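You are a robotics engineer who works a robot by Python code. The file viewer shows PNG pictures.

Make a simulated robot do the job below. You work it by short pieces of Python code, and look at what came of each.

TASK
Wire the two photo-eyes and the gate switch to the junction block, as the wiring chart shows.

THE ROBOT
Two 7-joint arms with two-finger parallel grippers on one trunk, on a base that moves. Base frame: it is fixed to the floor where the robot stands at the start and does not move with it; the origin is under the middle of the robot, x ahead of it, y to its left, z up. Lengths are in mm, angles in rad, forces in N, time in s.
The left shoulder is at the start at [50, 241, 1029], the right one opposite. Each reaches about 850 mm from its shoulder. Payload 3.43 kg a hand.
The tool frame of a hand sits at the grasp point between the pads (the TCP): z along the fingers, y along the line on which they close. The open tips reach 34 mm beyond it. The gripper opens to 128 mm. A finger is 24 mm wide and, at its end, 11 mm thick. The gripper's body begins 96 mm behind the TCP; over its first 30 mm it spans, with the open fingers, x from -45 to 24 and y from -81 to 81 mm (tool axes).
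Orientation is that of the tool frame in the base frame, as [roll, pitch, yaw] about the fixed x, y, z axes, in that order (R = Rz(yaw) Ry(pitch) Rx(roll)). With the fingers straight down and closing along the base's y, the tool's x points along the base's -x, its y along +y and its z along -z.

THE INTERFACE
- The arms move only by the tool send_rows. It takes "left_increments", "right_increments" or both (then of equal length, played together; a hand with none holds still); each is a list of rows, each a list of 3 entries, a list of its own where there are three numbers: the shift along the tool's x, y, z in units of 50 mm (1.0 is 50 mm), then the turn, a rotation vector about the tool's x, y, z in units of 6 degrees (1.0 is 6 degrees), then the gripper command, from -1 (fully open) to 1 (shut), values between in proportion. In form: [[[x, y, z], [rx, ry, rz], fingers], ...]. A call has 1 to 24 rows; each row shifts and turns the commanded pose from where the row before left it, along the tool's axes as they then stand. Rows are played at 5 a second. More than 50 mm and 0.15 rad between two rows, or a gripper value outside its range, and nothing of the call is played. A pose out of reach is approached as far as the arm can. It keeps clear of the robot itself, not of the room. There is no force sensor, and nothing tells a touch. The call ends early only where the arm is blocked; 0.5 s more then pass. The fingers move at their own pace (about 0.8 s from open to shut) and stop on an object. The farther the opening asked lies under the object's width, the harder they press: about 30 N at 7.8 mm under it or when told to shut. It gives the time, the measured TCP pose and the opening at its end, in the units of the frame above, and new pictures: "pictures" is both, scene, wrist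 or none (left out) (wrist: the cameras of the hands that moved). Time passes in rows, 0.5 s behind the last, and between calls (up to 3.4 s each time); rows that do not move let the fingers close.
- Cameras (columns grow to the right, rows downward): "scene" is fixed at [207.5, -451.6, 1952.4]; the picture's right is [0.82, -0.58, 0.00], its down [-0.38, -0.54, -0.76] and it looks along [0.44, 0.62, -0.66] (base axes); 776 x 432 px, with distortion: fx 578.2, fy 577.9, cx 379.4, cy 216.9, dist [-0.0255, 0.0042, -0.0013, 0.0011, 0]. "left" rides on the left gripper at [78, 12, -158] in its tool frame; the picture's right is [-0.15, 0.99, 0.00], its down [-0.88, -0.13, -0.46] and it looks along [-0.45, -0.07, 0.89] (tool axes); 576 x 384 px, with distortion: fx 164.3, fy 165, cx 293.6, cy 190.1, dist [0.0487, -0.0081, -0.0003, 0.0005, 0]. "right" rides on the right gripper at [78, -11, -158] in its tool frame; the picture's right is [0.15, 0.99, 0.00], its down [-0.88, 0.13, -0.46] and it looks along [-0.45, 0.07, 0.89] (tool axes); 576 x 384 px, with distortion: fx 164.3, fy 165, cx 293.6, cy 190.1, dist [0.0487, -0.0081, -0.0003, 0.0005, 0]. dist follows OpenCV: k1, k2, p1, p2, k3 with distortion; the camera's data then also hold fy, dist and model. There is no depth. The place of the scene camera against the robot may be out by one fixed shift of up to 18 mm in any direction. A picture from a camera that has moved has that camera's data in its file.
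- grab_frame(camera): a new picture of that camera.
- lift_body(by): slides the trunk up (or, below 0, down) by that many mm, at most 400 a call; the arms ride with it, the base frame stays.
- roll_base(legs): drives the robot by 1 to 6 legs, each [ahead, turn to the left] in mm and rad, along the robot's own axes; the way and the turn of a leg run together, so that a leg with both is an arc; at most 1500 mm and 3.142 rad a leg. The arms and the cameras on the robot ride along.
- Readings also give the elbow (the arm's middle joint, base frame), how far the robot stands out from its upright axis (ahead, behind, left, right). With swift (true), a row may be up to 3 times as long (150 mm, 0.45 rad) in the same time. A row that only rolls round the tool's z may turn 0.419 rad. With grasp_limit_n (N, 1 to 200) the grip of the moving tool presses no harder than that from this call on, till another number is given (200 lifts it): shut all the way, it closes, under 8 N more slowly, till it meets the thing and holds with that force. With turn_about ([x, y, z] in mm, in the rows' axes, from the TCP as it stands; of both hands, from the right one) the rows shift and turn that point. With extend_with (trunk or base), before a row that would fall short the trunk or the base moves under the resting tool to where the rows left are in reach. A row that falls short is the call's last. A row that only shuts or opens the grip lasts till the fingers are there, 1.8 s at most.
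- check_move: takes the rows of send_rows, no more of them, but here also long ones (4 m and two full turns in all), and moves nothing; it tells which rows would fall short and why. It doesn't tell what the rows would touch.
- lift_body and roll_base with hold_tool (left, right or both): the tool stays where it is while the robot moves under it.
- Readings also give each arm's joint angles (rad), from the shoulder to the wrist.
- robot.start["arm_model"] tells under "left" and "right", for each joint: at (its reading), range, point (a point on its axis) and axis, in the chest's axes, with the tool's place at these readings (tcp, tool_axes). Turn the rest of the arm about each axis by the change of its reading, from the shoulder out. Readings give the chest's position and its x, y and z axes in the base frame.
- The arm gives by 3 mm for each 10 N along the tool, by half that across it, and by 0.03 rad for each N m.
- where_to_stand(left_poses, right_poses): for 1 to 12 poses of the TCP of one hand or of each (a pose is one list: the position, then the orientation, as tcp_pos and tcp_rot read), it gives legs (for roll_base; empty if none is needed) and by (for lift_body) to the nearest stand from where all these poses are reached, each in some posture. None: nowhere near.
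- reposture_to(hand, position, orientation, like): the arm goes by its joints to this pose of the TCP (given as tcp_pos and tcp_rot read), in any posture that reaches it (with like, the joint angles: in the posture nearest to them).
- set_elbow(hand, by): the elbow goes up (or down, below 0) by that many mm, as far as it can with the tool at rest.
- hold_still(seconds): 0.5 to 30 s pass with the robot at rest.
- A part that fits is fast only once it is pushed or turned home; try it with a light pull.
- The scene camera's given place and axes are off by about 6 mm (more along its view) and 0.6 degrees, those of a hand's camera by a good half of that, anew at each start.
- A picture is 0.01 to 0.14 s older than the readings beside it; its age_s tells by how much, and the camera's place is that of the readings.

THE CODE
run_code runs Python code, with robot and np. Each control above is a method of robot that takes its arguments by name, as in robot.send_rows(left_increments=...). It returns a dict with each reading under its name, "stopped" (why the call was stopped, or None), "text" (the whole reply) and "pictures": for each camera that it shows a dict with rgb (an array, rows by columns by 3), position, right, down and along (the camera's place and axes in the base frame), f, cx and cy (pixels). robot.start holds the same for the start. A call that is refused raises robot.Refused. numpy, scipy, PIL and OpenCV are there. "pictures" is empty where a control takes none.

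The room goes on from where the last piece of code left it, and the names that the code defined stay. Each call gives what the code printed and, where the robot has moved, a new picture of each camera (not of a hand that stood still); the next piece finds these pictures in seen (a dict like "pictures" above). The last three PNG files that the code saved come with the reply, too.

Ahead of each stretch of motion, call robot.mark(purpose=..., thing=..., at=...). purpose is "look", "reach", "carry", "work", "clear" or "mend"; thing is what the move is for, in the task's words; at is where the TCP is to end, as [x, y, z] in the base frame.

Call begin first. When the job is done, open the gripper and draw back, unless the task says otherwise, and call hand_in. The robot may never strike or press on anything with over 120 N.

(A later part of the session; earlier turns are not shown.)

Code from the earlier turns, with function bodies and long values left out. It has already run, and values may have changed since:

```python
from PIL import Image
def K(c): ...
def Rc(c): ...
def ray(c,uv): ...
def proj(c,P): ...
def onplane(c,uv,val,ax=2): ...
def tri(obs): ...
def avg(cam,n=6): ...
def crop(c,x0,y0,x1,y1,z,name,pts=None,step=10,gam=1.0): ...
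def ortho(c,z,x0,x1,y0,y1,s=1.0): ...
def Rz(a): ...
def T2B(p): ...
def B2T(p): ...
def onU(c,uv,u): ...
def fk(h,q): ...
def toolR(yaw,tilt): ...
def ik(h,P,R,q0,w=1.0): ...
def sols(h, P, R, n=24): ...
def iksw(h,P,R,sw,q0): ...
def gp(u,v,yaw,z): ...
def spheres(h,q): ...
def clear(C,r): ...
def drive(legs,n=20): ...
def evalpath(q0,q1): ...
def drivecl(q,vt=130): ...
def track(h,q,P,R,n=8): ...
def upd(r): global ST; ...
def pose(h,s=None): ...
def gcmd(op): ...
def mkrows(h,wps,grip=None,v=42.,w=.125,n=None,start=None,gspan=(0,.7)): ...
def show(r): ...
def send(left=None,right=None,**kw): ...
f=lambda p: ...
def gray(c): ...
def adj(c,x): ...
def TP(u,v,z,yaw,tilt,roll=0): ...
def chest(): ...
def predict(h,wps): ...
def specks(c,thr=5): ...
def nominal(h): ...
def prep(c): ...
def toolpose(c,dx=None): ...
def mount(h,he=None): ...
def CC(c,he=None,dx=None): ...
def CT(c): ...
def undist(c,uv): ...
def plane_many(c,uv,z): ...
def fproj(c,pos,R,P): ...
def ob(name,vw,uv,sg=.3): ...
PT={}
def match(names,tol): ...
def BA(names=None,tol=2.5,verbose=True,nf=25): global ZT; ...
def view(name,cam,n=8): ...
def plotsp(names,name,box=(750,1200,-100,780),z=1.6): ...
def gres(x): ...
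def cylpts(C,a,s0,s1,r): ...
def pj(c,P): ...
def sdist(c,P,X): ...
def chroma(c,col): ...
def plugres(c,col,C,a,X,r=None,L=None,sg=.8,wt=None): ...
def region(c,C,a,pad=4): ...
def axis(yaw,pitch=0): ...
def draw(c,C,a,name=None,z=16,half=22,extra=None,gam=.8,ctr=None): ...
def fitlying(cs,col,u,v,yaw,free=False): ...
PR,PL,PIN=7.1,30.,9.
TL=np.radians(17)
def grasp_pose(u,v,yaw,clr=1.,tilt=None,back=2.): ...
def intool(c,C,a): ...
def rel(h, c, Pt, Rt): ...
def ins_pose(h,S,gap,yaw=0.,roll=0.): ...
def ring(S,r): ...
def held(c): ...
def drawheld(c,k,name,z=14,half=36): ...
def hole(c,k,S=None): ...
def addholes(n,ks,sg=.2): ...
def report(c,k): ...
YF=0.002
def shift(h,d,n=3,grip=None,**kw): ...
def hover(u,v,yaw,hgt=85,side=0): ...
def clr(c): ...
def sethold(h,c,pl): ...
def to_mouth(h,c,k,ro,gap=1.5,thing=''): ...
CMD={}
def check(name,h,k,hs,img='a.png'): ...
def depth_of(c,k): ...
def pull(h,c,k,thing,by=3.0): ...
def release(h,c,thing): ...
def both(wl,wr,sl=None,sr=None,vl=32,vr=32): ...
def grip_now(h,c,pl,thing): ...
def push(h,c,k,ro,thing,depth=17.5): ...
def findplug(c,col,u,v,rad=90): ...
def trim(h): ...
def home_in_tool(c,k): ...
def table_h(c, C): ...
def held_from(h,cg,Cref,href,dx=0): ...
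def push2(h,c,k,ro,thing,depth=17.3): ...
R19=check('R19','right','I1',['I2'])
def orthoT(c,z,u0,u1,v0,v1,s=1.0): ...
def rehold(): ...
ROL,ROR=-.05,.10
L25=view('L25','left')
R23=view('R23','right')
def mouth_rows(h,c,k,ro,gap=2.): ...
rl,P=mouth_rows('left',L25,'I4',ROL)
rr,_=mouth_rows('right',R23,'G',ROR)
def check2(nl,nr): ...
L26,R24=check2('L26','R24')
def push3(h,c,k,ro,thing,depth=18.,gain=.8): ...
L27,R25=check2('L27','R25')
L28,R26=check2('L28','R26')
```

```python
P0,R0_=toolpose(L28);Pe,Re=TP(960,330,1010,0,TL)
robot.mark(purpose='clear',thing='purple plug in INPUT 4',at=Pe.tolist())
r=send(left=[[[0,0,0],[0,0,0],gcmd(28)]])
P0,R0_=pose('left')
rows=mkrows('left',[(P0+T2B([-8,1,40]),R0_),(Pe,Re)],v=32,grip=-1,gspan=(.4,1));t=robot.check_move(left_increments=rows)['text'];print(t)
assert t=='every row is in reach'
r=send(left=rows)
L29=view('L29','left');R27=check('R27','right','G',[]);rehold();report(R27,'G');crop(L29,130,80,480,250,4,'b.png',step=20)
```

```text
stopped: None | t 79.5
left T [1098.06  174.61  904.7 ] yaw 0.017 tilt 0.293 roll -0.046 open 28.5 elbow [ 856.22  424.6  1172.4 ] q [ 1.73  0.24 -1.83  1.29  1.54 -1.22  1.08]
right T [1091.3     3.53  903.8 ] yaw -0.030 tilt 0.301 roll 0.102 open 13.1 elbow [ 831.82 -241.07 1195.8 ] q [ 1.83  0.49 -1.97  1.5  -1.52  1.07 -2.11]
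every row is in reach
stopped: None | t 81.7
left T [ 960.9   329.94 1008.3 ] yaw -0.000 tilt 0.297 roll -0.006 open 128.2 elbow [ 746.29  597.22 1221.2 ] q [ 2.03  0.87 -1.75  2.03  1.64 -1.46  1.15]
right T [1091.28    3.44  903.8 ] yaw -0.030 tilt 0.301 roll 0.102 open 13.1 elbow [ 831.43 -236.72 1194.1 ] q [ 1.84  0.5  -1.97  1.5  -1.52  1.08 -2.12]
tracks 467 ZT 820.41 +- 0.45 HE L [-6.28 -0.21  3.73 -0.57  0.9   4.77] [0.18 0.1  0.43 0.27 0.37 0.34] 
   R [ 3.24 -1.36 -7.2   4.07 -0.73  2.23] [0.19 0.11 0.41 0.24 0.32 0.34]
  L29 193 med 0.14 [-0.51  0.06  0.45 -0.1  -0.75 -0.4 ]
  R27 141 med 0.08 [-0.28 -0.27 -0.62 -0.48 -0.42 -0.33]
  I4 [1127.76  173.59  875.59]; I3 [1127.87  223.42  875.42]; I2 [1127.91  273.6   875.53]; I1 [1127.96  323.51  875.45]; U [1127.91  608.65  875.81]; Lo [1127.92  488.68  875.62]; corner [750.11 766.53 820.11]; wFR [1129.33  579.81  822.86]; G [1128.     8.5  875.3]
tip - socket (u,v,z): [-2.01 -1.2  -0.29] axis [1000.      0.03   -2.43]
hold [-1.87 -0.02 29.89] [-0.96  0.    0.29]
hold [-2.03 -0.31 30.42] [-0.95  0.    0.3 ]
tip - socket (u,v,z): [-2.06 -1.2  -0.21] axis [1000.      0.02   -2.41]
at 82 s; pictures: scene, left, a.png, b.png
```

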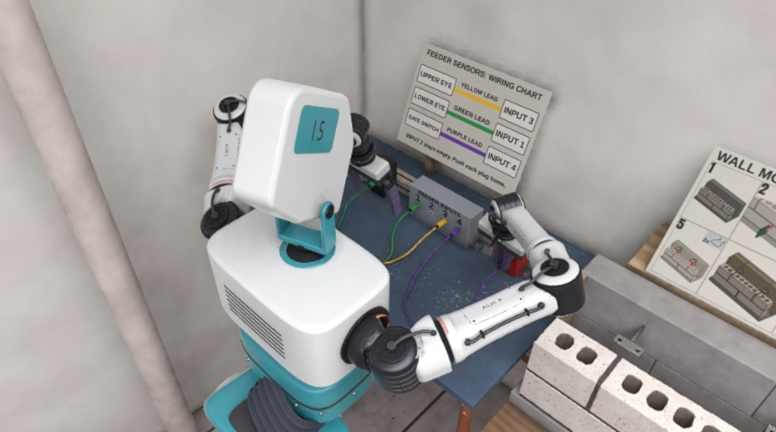

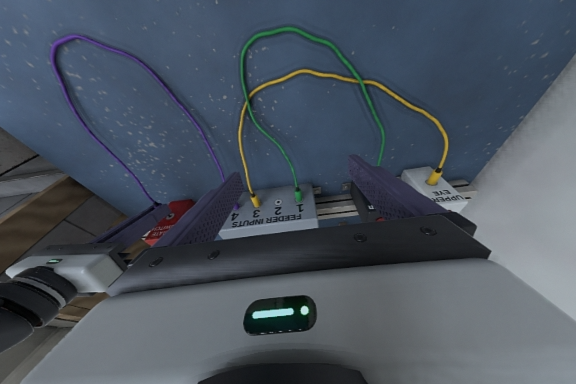

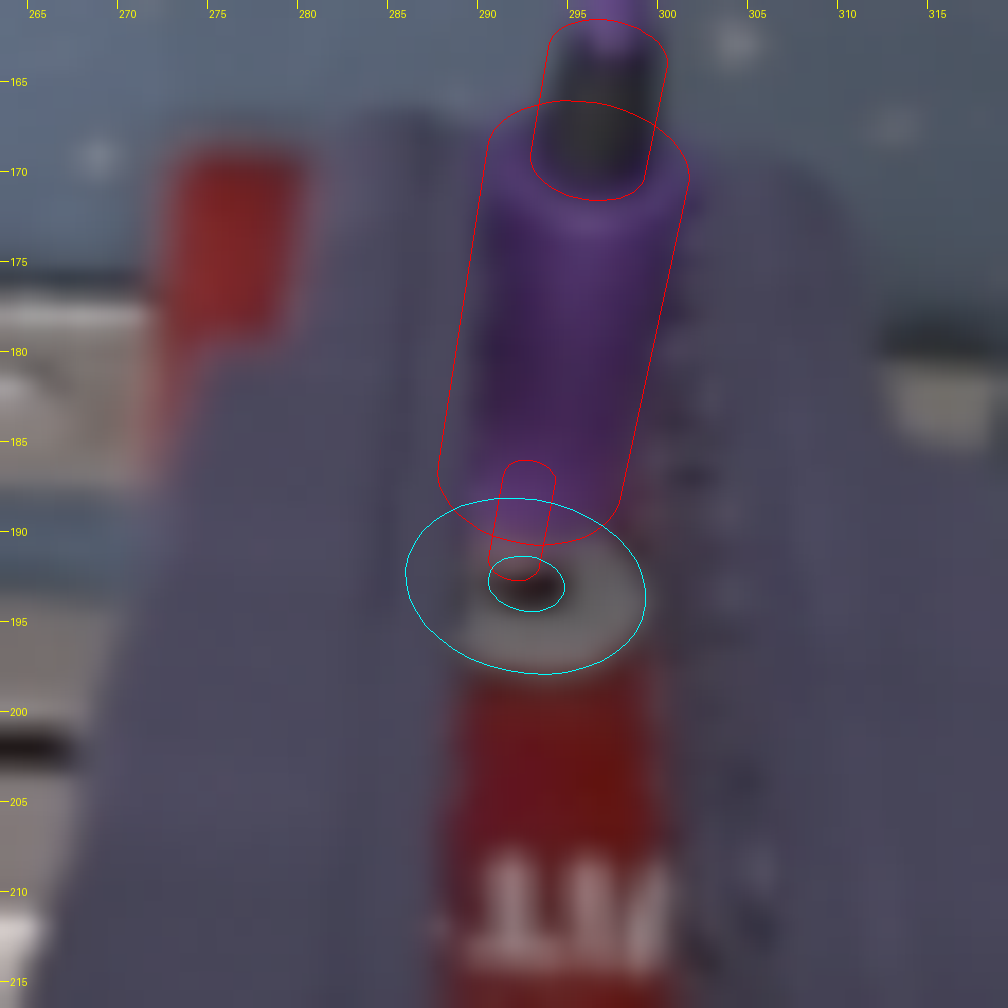

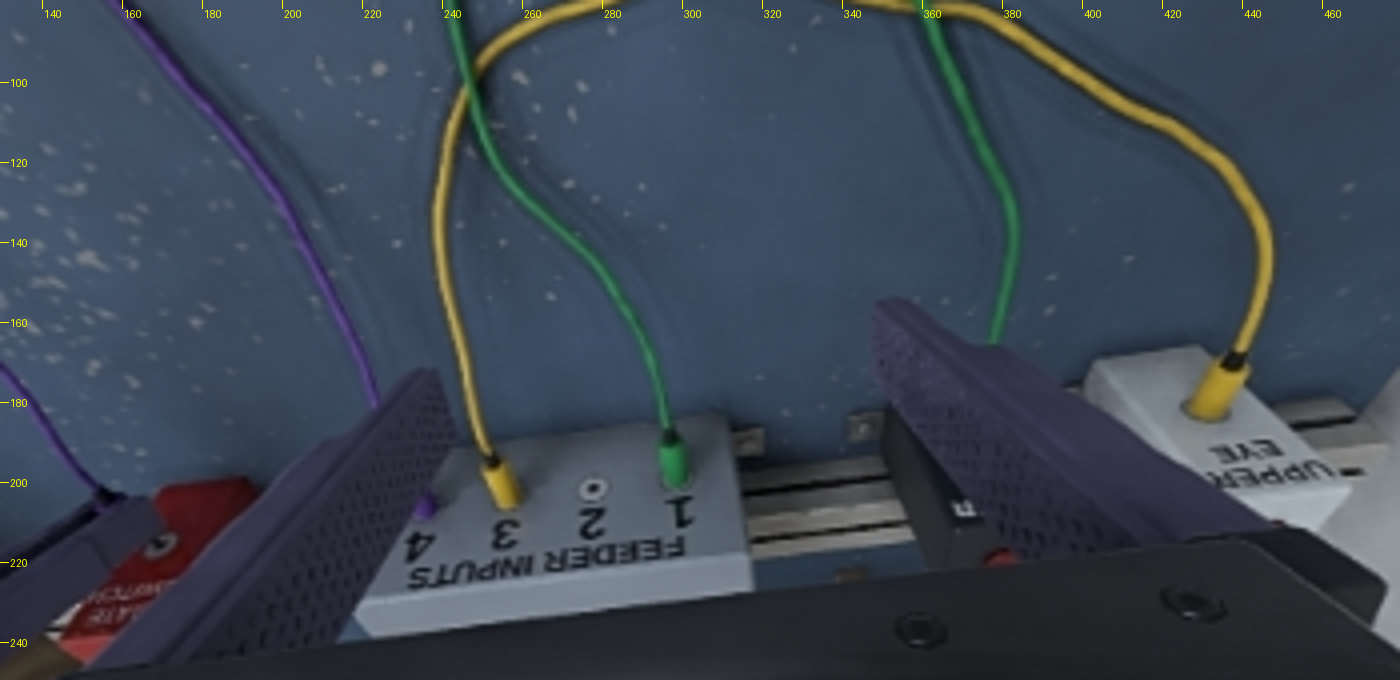

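```python
r=push3('right',R27,'G',ROR,'push the purple plug home in the GATE SWITCH socket',gain=.9)
R28=check('R28','right','G',[])
```

```text
stopped: None | t 83.2
left T [ 958.71  329.14 1009.9 ] yaw -0.000 tilt 0.298 roll -0.002 open 128.2 elbow [ 744.87  594.03 1222.3 ] q [ 2.03  0.86 -1.76  2.03  1.64 -1.47  1.15]
right T [1103.63    6.27  903.4 ] yaw -0.027 tilt 0.279 roll 0.097 open 13.1 elbow [ 836.17 -230.6  1191.3 ] q [ 1.81  0.46 -1.95  1.4  -1.48  1.1  -2.19]
tracks 468 ZT 820.40 +- 0.45 HE L [-6.28 -0.2   3.73 -0.57  0.89  4.78] [0.18 0.1  0.43 0.27 0.37 0.34] 
   R [ 3.25 -1.37 -7.2   4.04 -0.79  2.23] [0.19 0.1  0.41 0.24 0.32 0.33]
  R27 141 med 0.08 [-0.29 -0.26 -0.64 -0.5  -0.41 -0.35]
  R28 134 med 0.09 [ 0.16 -0.09  0.63  0.43 -0.3   0.38]
  I4 [1127.75  173.59  875.58]; I3 [1127.86  223.42  875.41]; I2 [1127.9   273.6   875.53]; I1 [1127.96  323.51  875.44]; U [1127.92  608.64  875.8 ]; Lo [1127.91  488.68  875.61]; corner [750.11 766.55 820.1 ]; wFR [1129.33  579.81  822.85]; G [1127.98    8.51  875.29]
tip - socket (u,v,z): [ 9.55  0.12 -0.45] axis [999.71   2.24 -23.88]
at 83 s; pictures: scene, right, a.png
```

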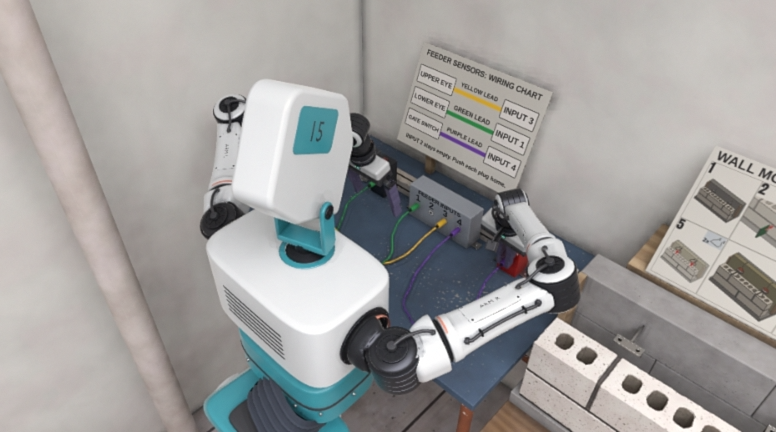

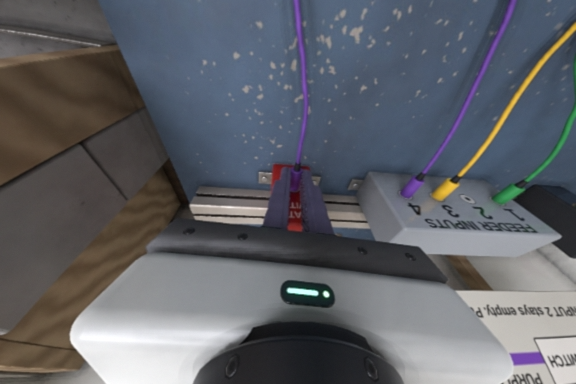

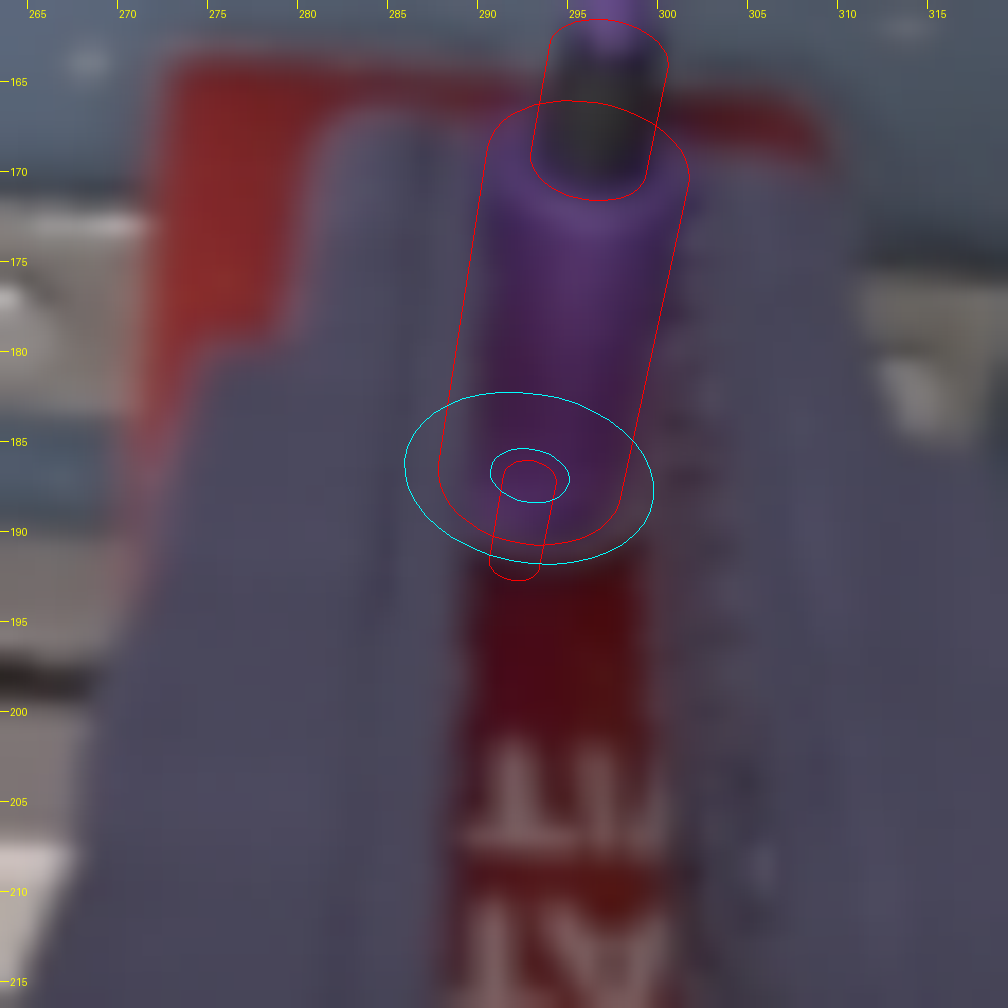

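```python
r=pull('right',R28,'G','light pull on the purple plug in the GATE SWITCH',3.5)
R29=check('R29','right','G',[])
```

```text
stopped: None | t 84.0
left T [ 960.98  329.83 1009.  ] yaw 0.002 tilt 0.296 roll -0.003 open 128.2 elbow [ 744.87  594.03 1222.3 ] q [ 2.03  0.86 -1.76  2.03  1.64 -1.47  1.15]
right T [1102.09    5.13  903.9 ] yaw -0.032 tilt 0.306 roll 0.099 open 13.1 elbow [ 835.37 -236.36 1193.5 ] q [ 1.82  0.48 -1.95  1.45 -1.52  1.08 -2.14]
tracks 468 ZT 820.41 +- 0.45 HE L [-6.27 -0.2   3.74 -0.57  0.86  4.78] [0.18 0.1  0.43 0.27 0.37 0.34] 
   R [ 3.26 -1.38 -7.2   4.   -0.82  2.22] [0.19 0.1  0.41 0.23 0.31 0.33]
  R28 134 med 0.09 [ 0.16 -0.07  0.64  0.39 -0.32  0.37]
  R29 131 med 0.09 [ 0.02 -0.26 -0.07  0.52  0.05  0.26]
  I4 [1127.73  173.6   875.59]; I3 [1127.85  223.42  875.41]; I2 [1127.89  273.6   875.53]; I1 [1127.95  323.51  875.44]; U [1127.91  608.64  875.8 ]; Lo [1127.9   488.68  875.61]; corner [750.1  766.55 820.11]; wFR [1129.32  579.8   822.86]; G [1127.97    8.52  875.29]
tip - socket (u,v,z): [ 9.38  0.07 -0.05] axis [1000.     -0.02    1.79]
at 84 s; pictures: scene, a.png
```

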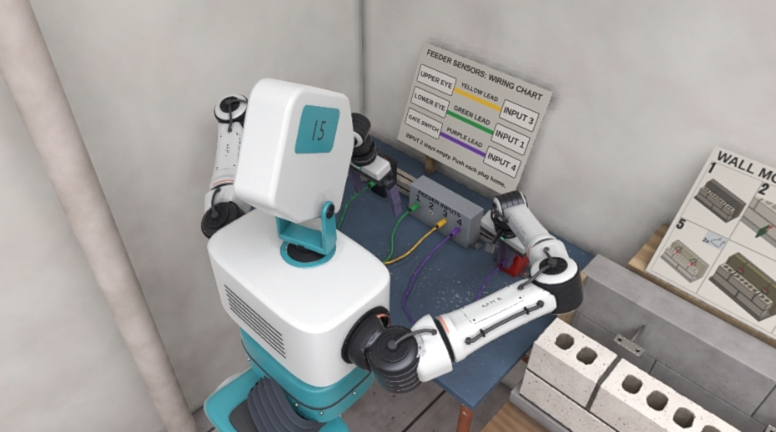

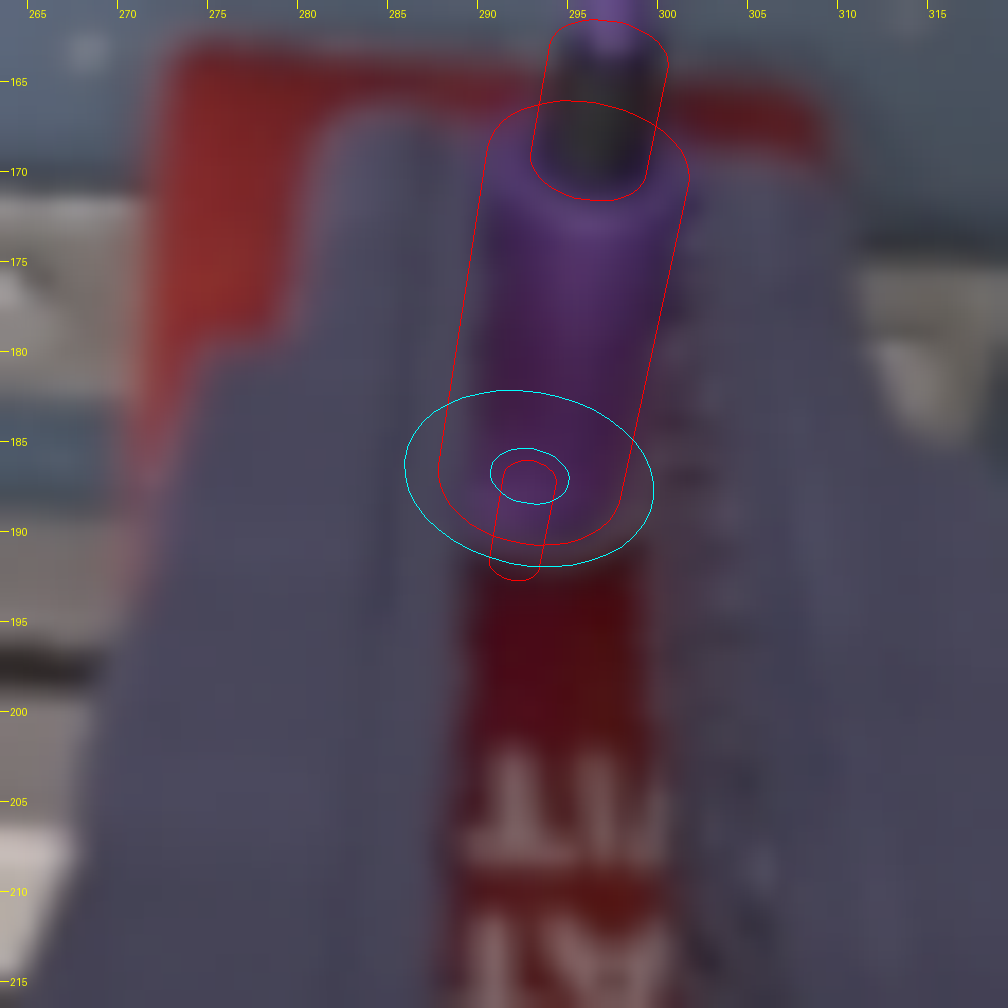

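```python
Pe,Re=TP(960,10,1010,0,TL)
robot.mark(purpose='clear',thing='purple plug in the GATE SWITCH',at=Pe.tolist())
r=send(right=[[[0,0,0],[0,0,0],gcmd(34)]])
P0,R0_=pose('right')
rows=mkrows('right',[(P0+T2B([-10,-4,40]),R0_),(Pe,Re)],v=32,grip=-1,gspan=(.4,1));t=robot.check_move(right_increments=rows)['text'];print(t)
assert t=='every row is in reach'
r=send(right=rows)
L30=view('L30','left');R30=view('R30','right');S3=view('S3','scene');BA(verbose=False,tol=3)
I=Image.new('RGB',(1440,960))
def seated(k): return PT[k]-(PL/2+PIN-10.3)*axis(YF)
for i,(c,k,col) in enumerate(((L30,'U','y'),(L27,'Lo','g'),(L30,'I1','g'),(L30,'I3','y'),(R30,'I4','p'),(R30,'G','p'))):
    if k=='Lo': c=R30
    I.paste(draw(CC(c),seated(k),axis(YF),None,z=15,half=16,extra=[ring(PT[k],9.5)]),(480*(i%3),480*(i//3)))
I.save('a.png');crop(S3,330,130,560,350,5,'b.png',step=20)
```

```text
stopped: None | t 84.8
left T [ 960.08  329.9  1007.7 ] yaw 0.001 tilt 0.296 roll -0.002 open 128.2 elbow [ 744.87  594.03 1222.3 ] q [ 2.03  0.86 -1.76  2.03  1.64 -1.47  1.15]
right T [1100.16    6.22  903.1 ] yaw -0.029 tilt 0.300 roll 0.095 open 34.1 elbow [ 833.84 -236.88 1193.9 ] q [ 1.82  0.47 -1.96  1.46 -1.51  1.09 -2.14]
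every row is in reach
stopped: None | t 86.8
left T [ 960.08  329.9  1007.7 ] yaw 0.003 tilt 0.296 roll -0.002 open 128.2 elbow [ 750.5   593.67 1219.6 ] q [ 2.03  0.86 -1.76  2.03  1.64 -1.46  1.15]
right T [ 959.61    9.68 1012.3 ] yaw 0.003 tilt 0.296 roll 0.002 open 128.0 elbow [ 782.92 -270.51 1270.3 ] q [ 2.15  0.6  -1.89  1.97 -1.41  1.34 -1.82]
at 87 s; pictures: scene, right, a.png, b.png
```

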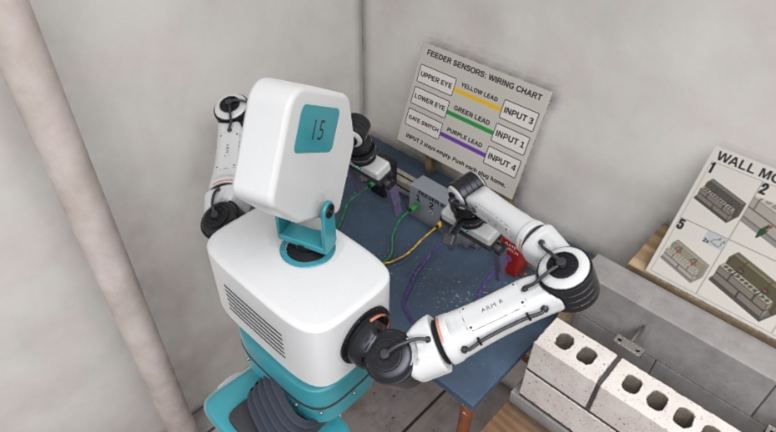

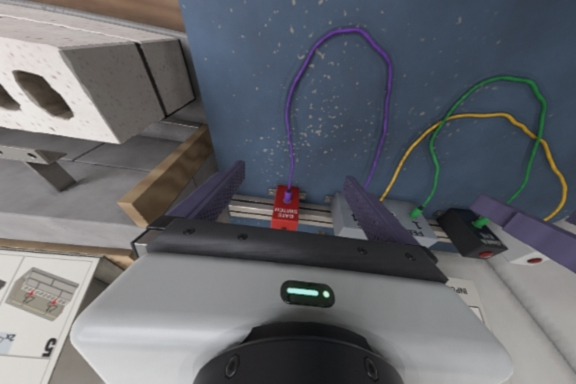

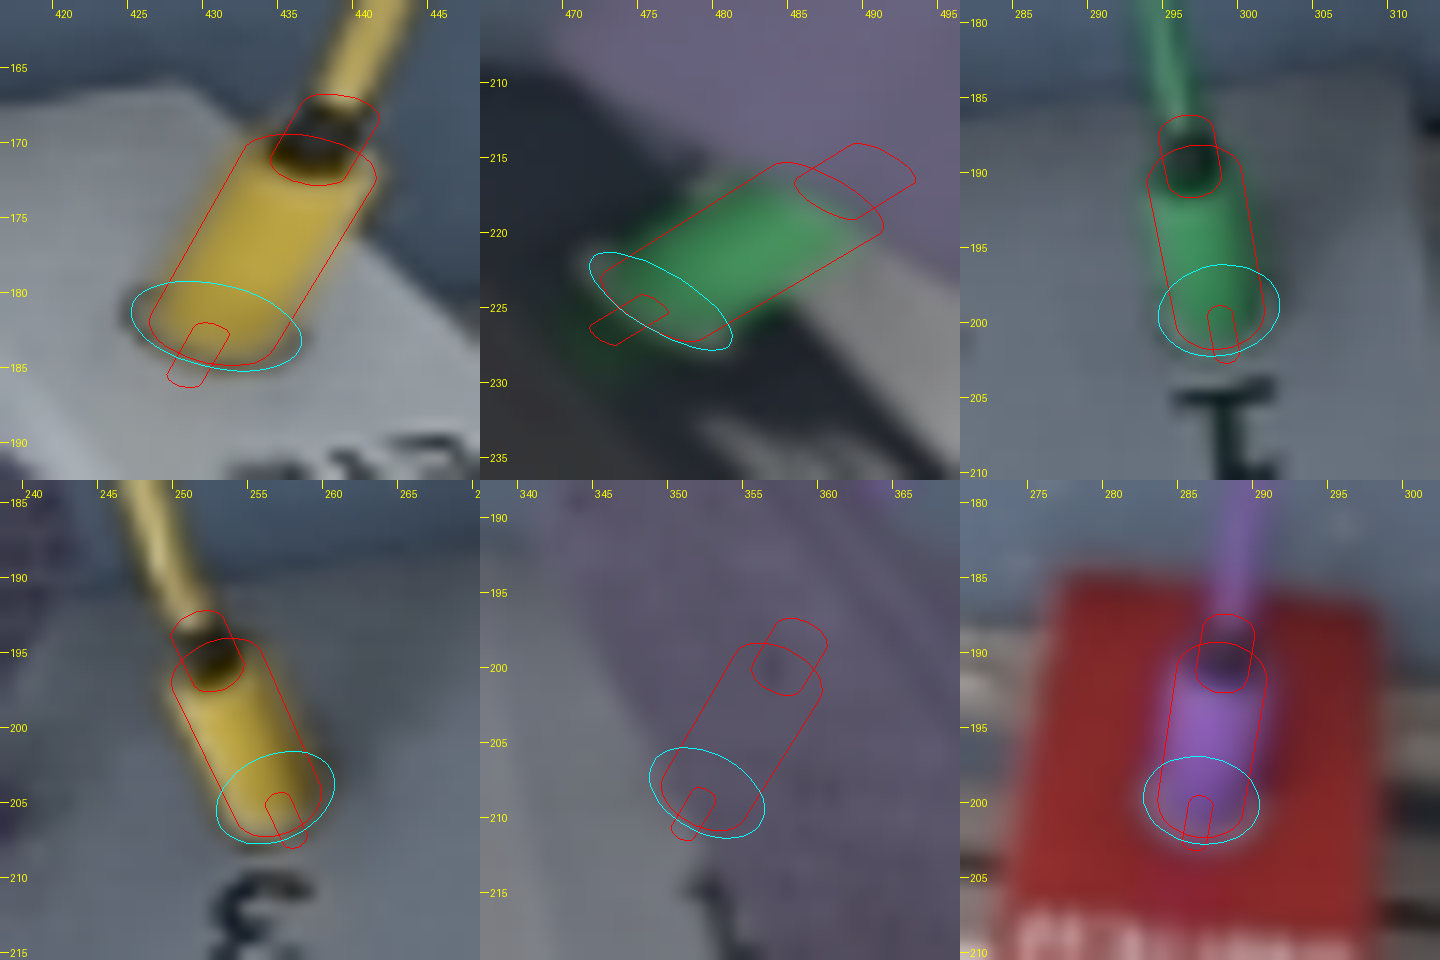

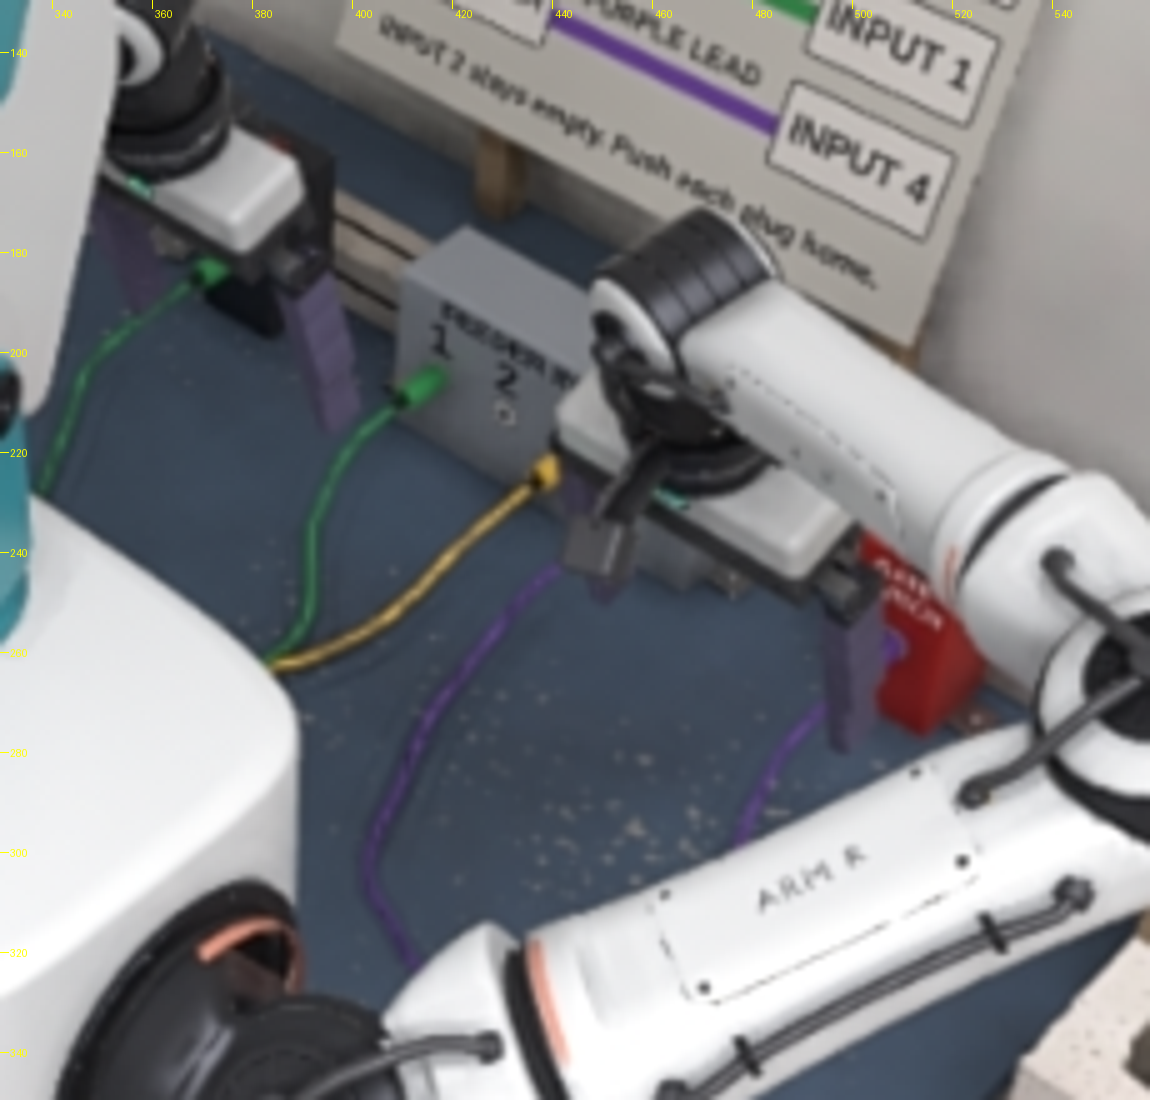

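```python
I=Image.new('RGB',(1440,720))
for i,(c,k) in enumerate(((R29,'I4'),(R19,'Lo'))):
    I.paste(draw(CC(c),seated(k),axis(YF),None,z=15,half=24,extra=[ring(PT[k],9.5)]),(720*i,0))
I.save('a.png')
```

```text
at 87 s; pictures: a.png
```

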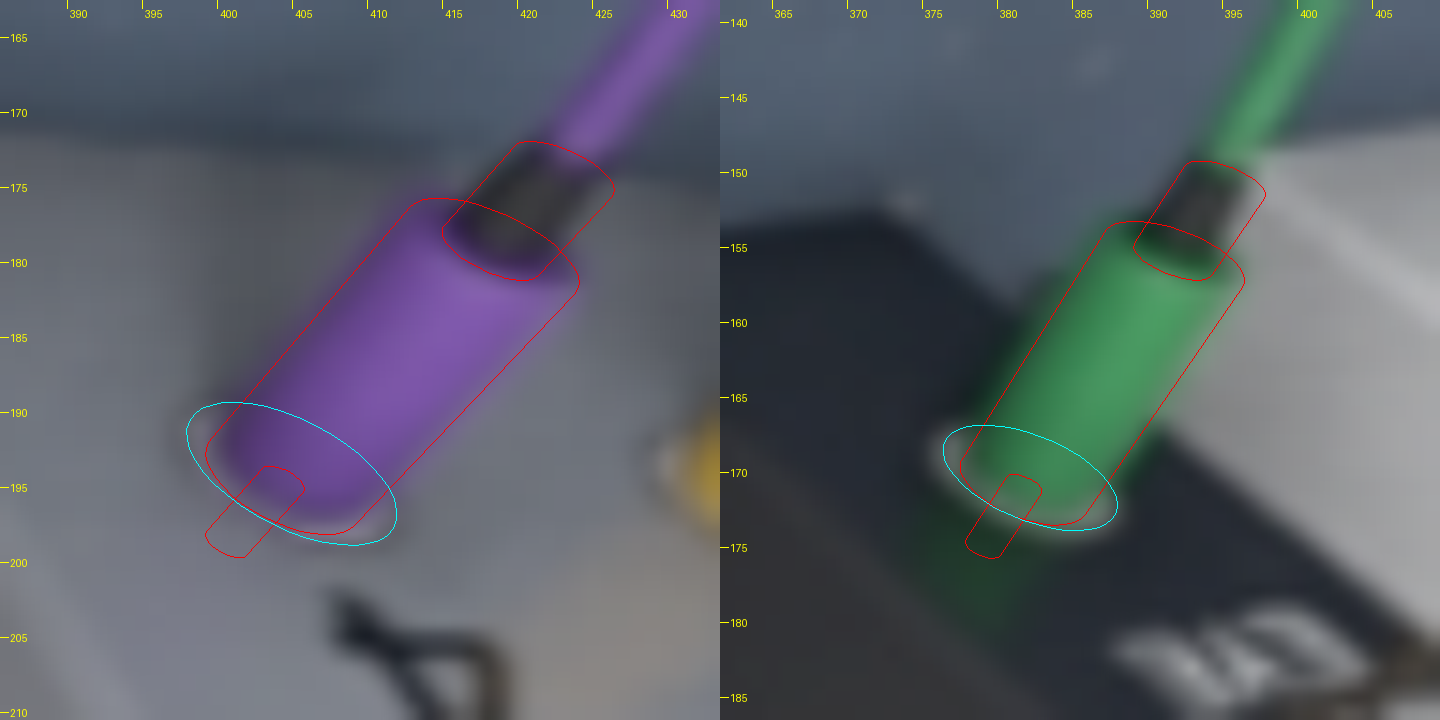

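Request:
hand_in()

```text
Handed in.
```

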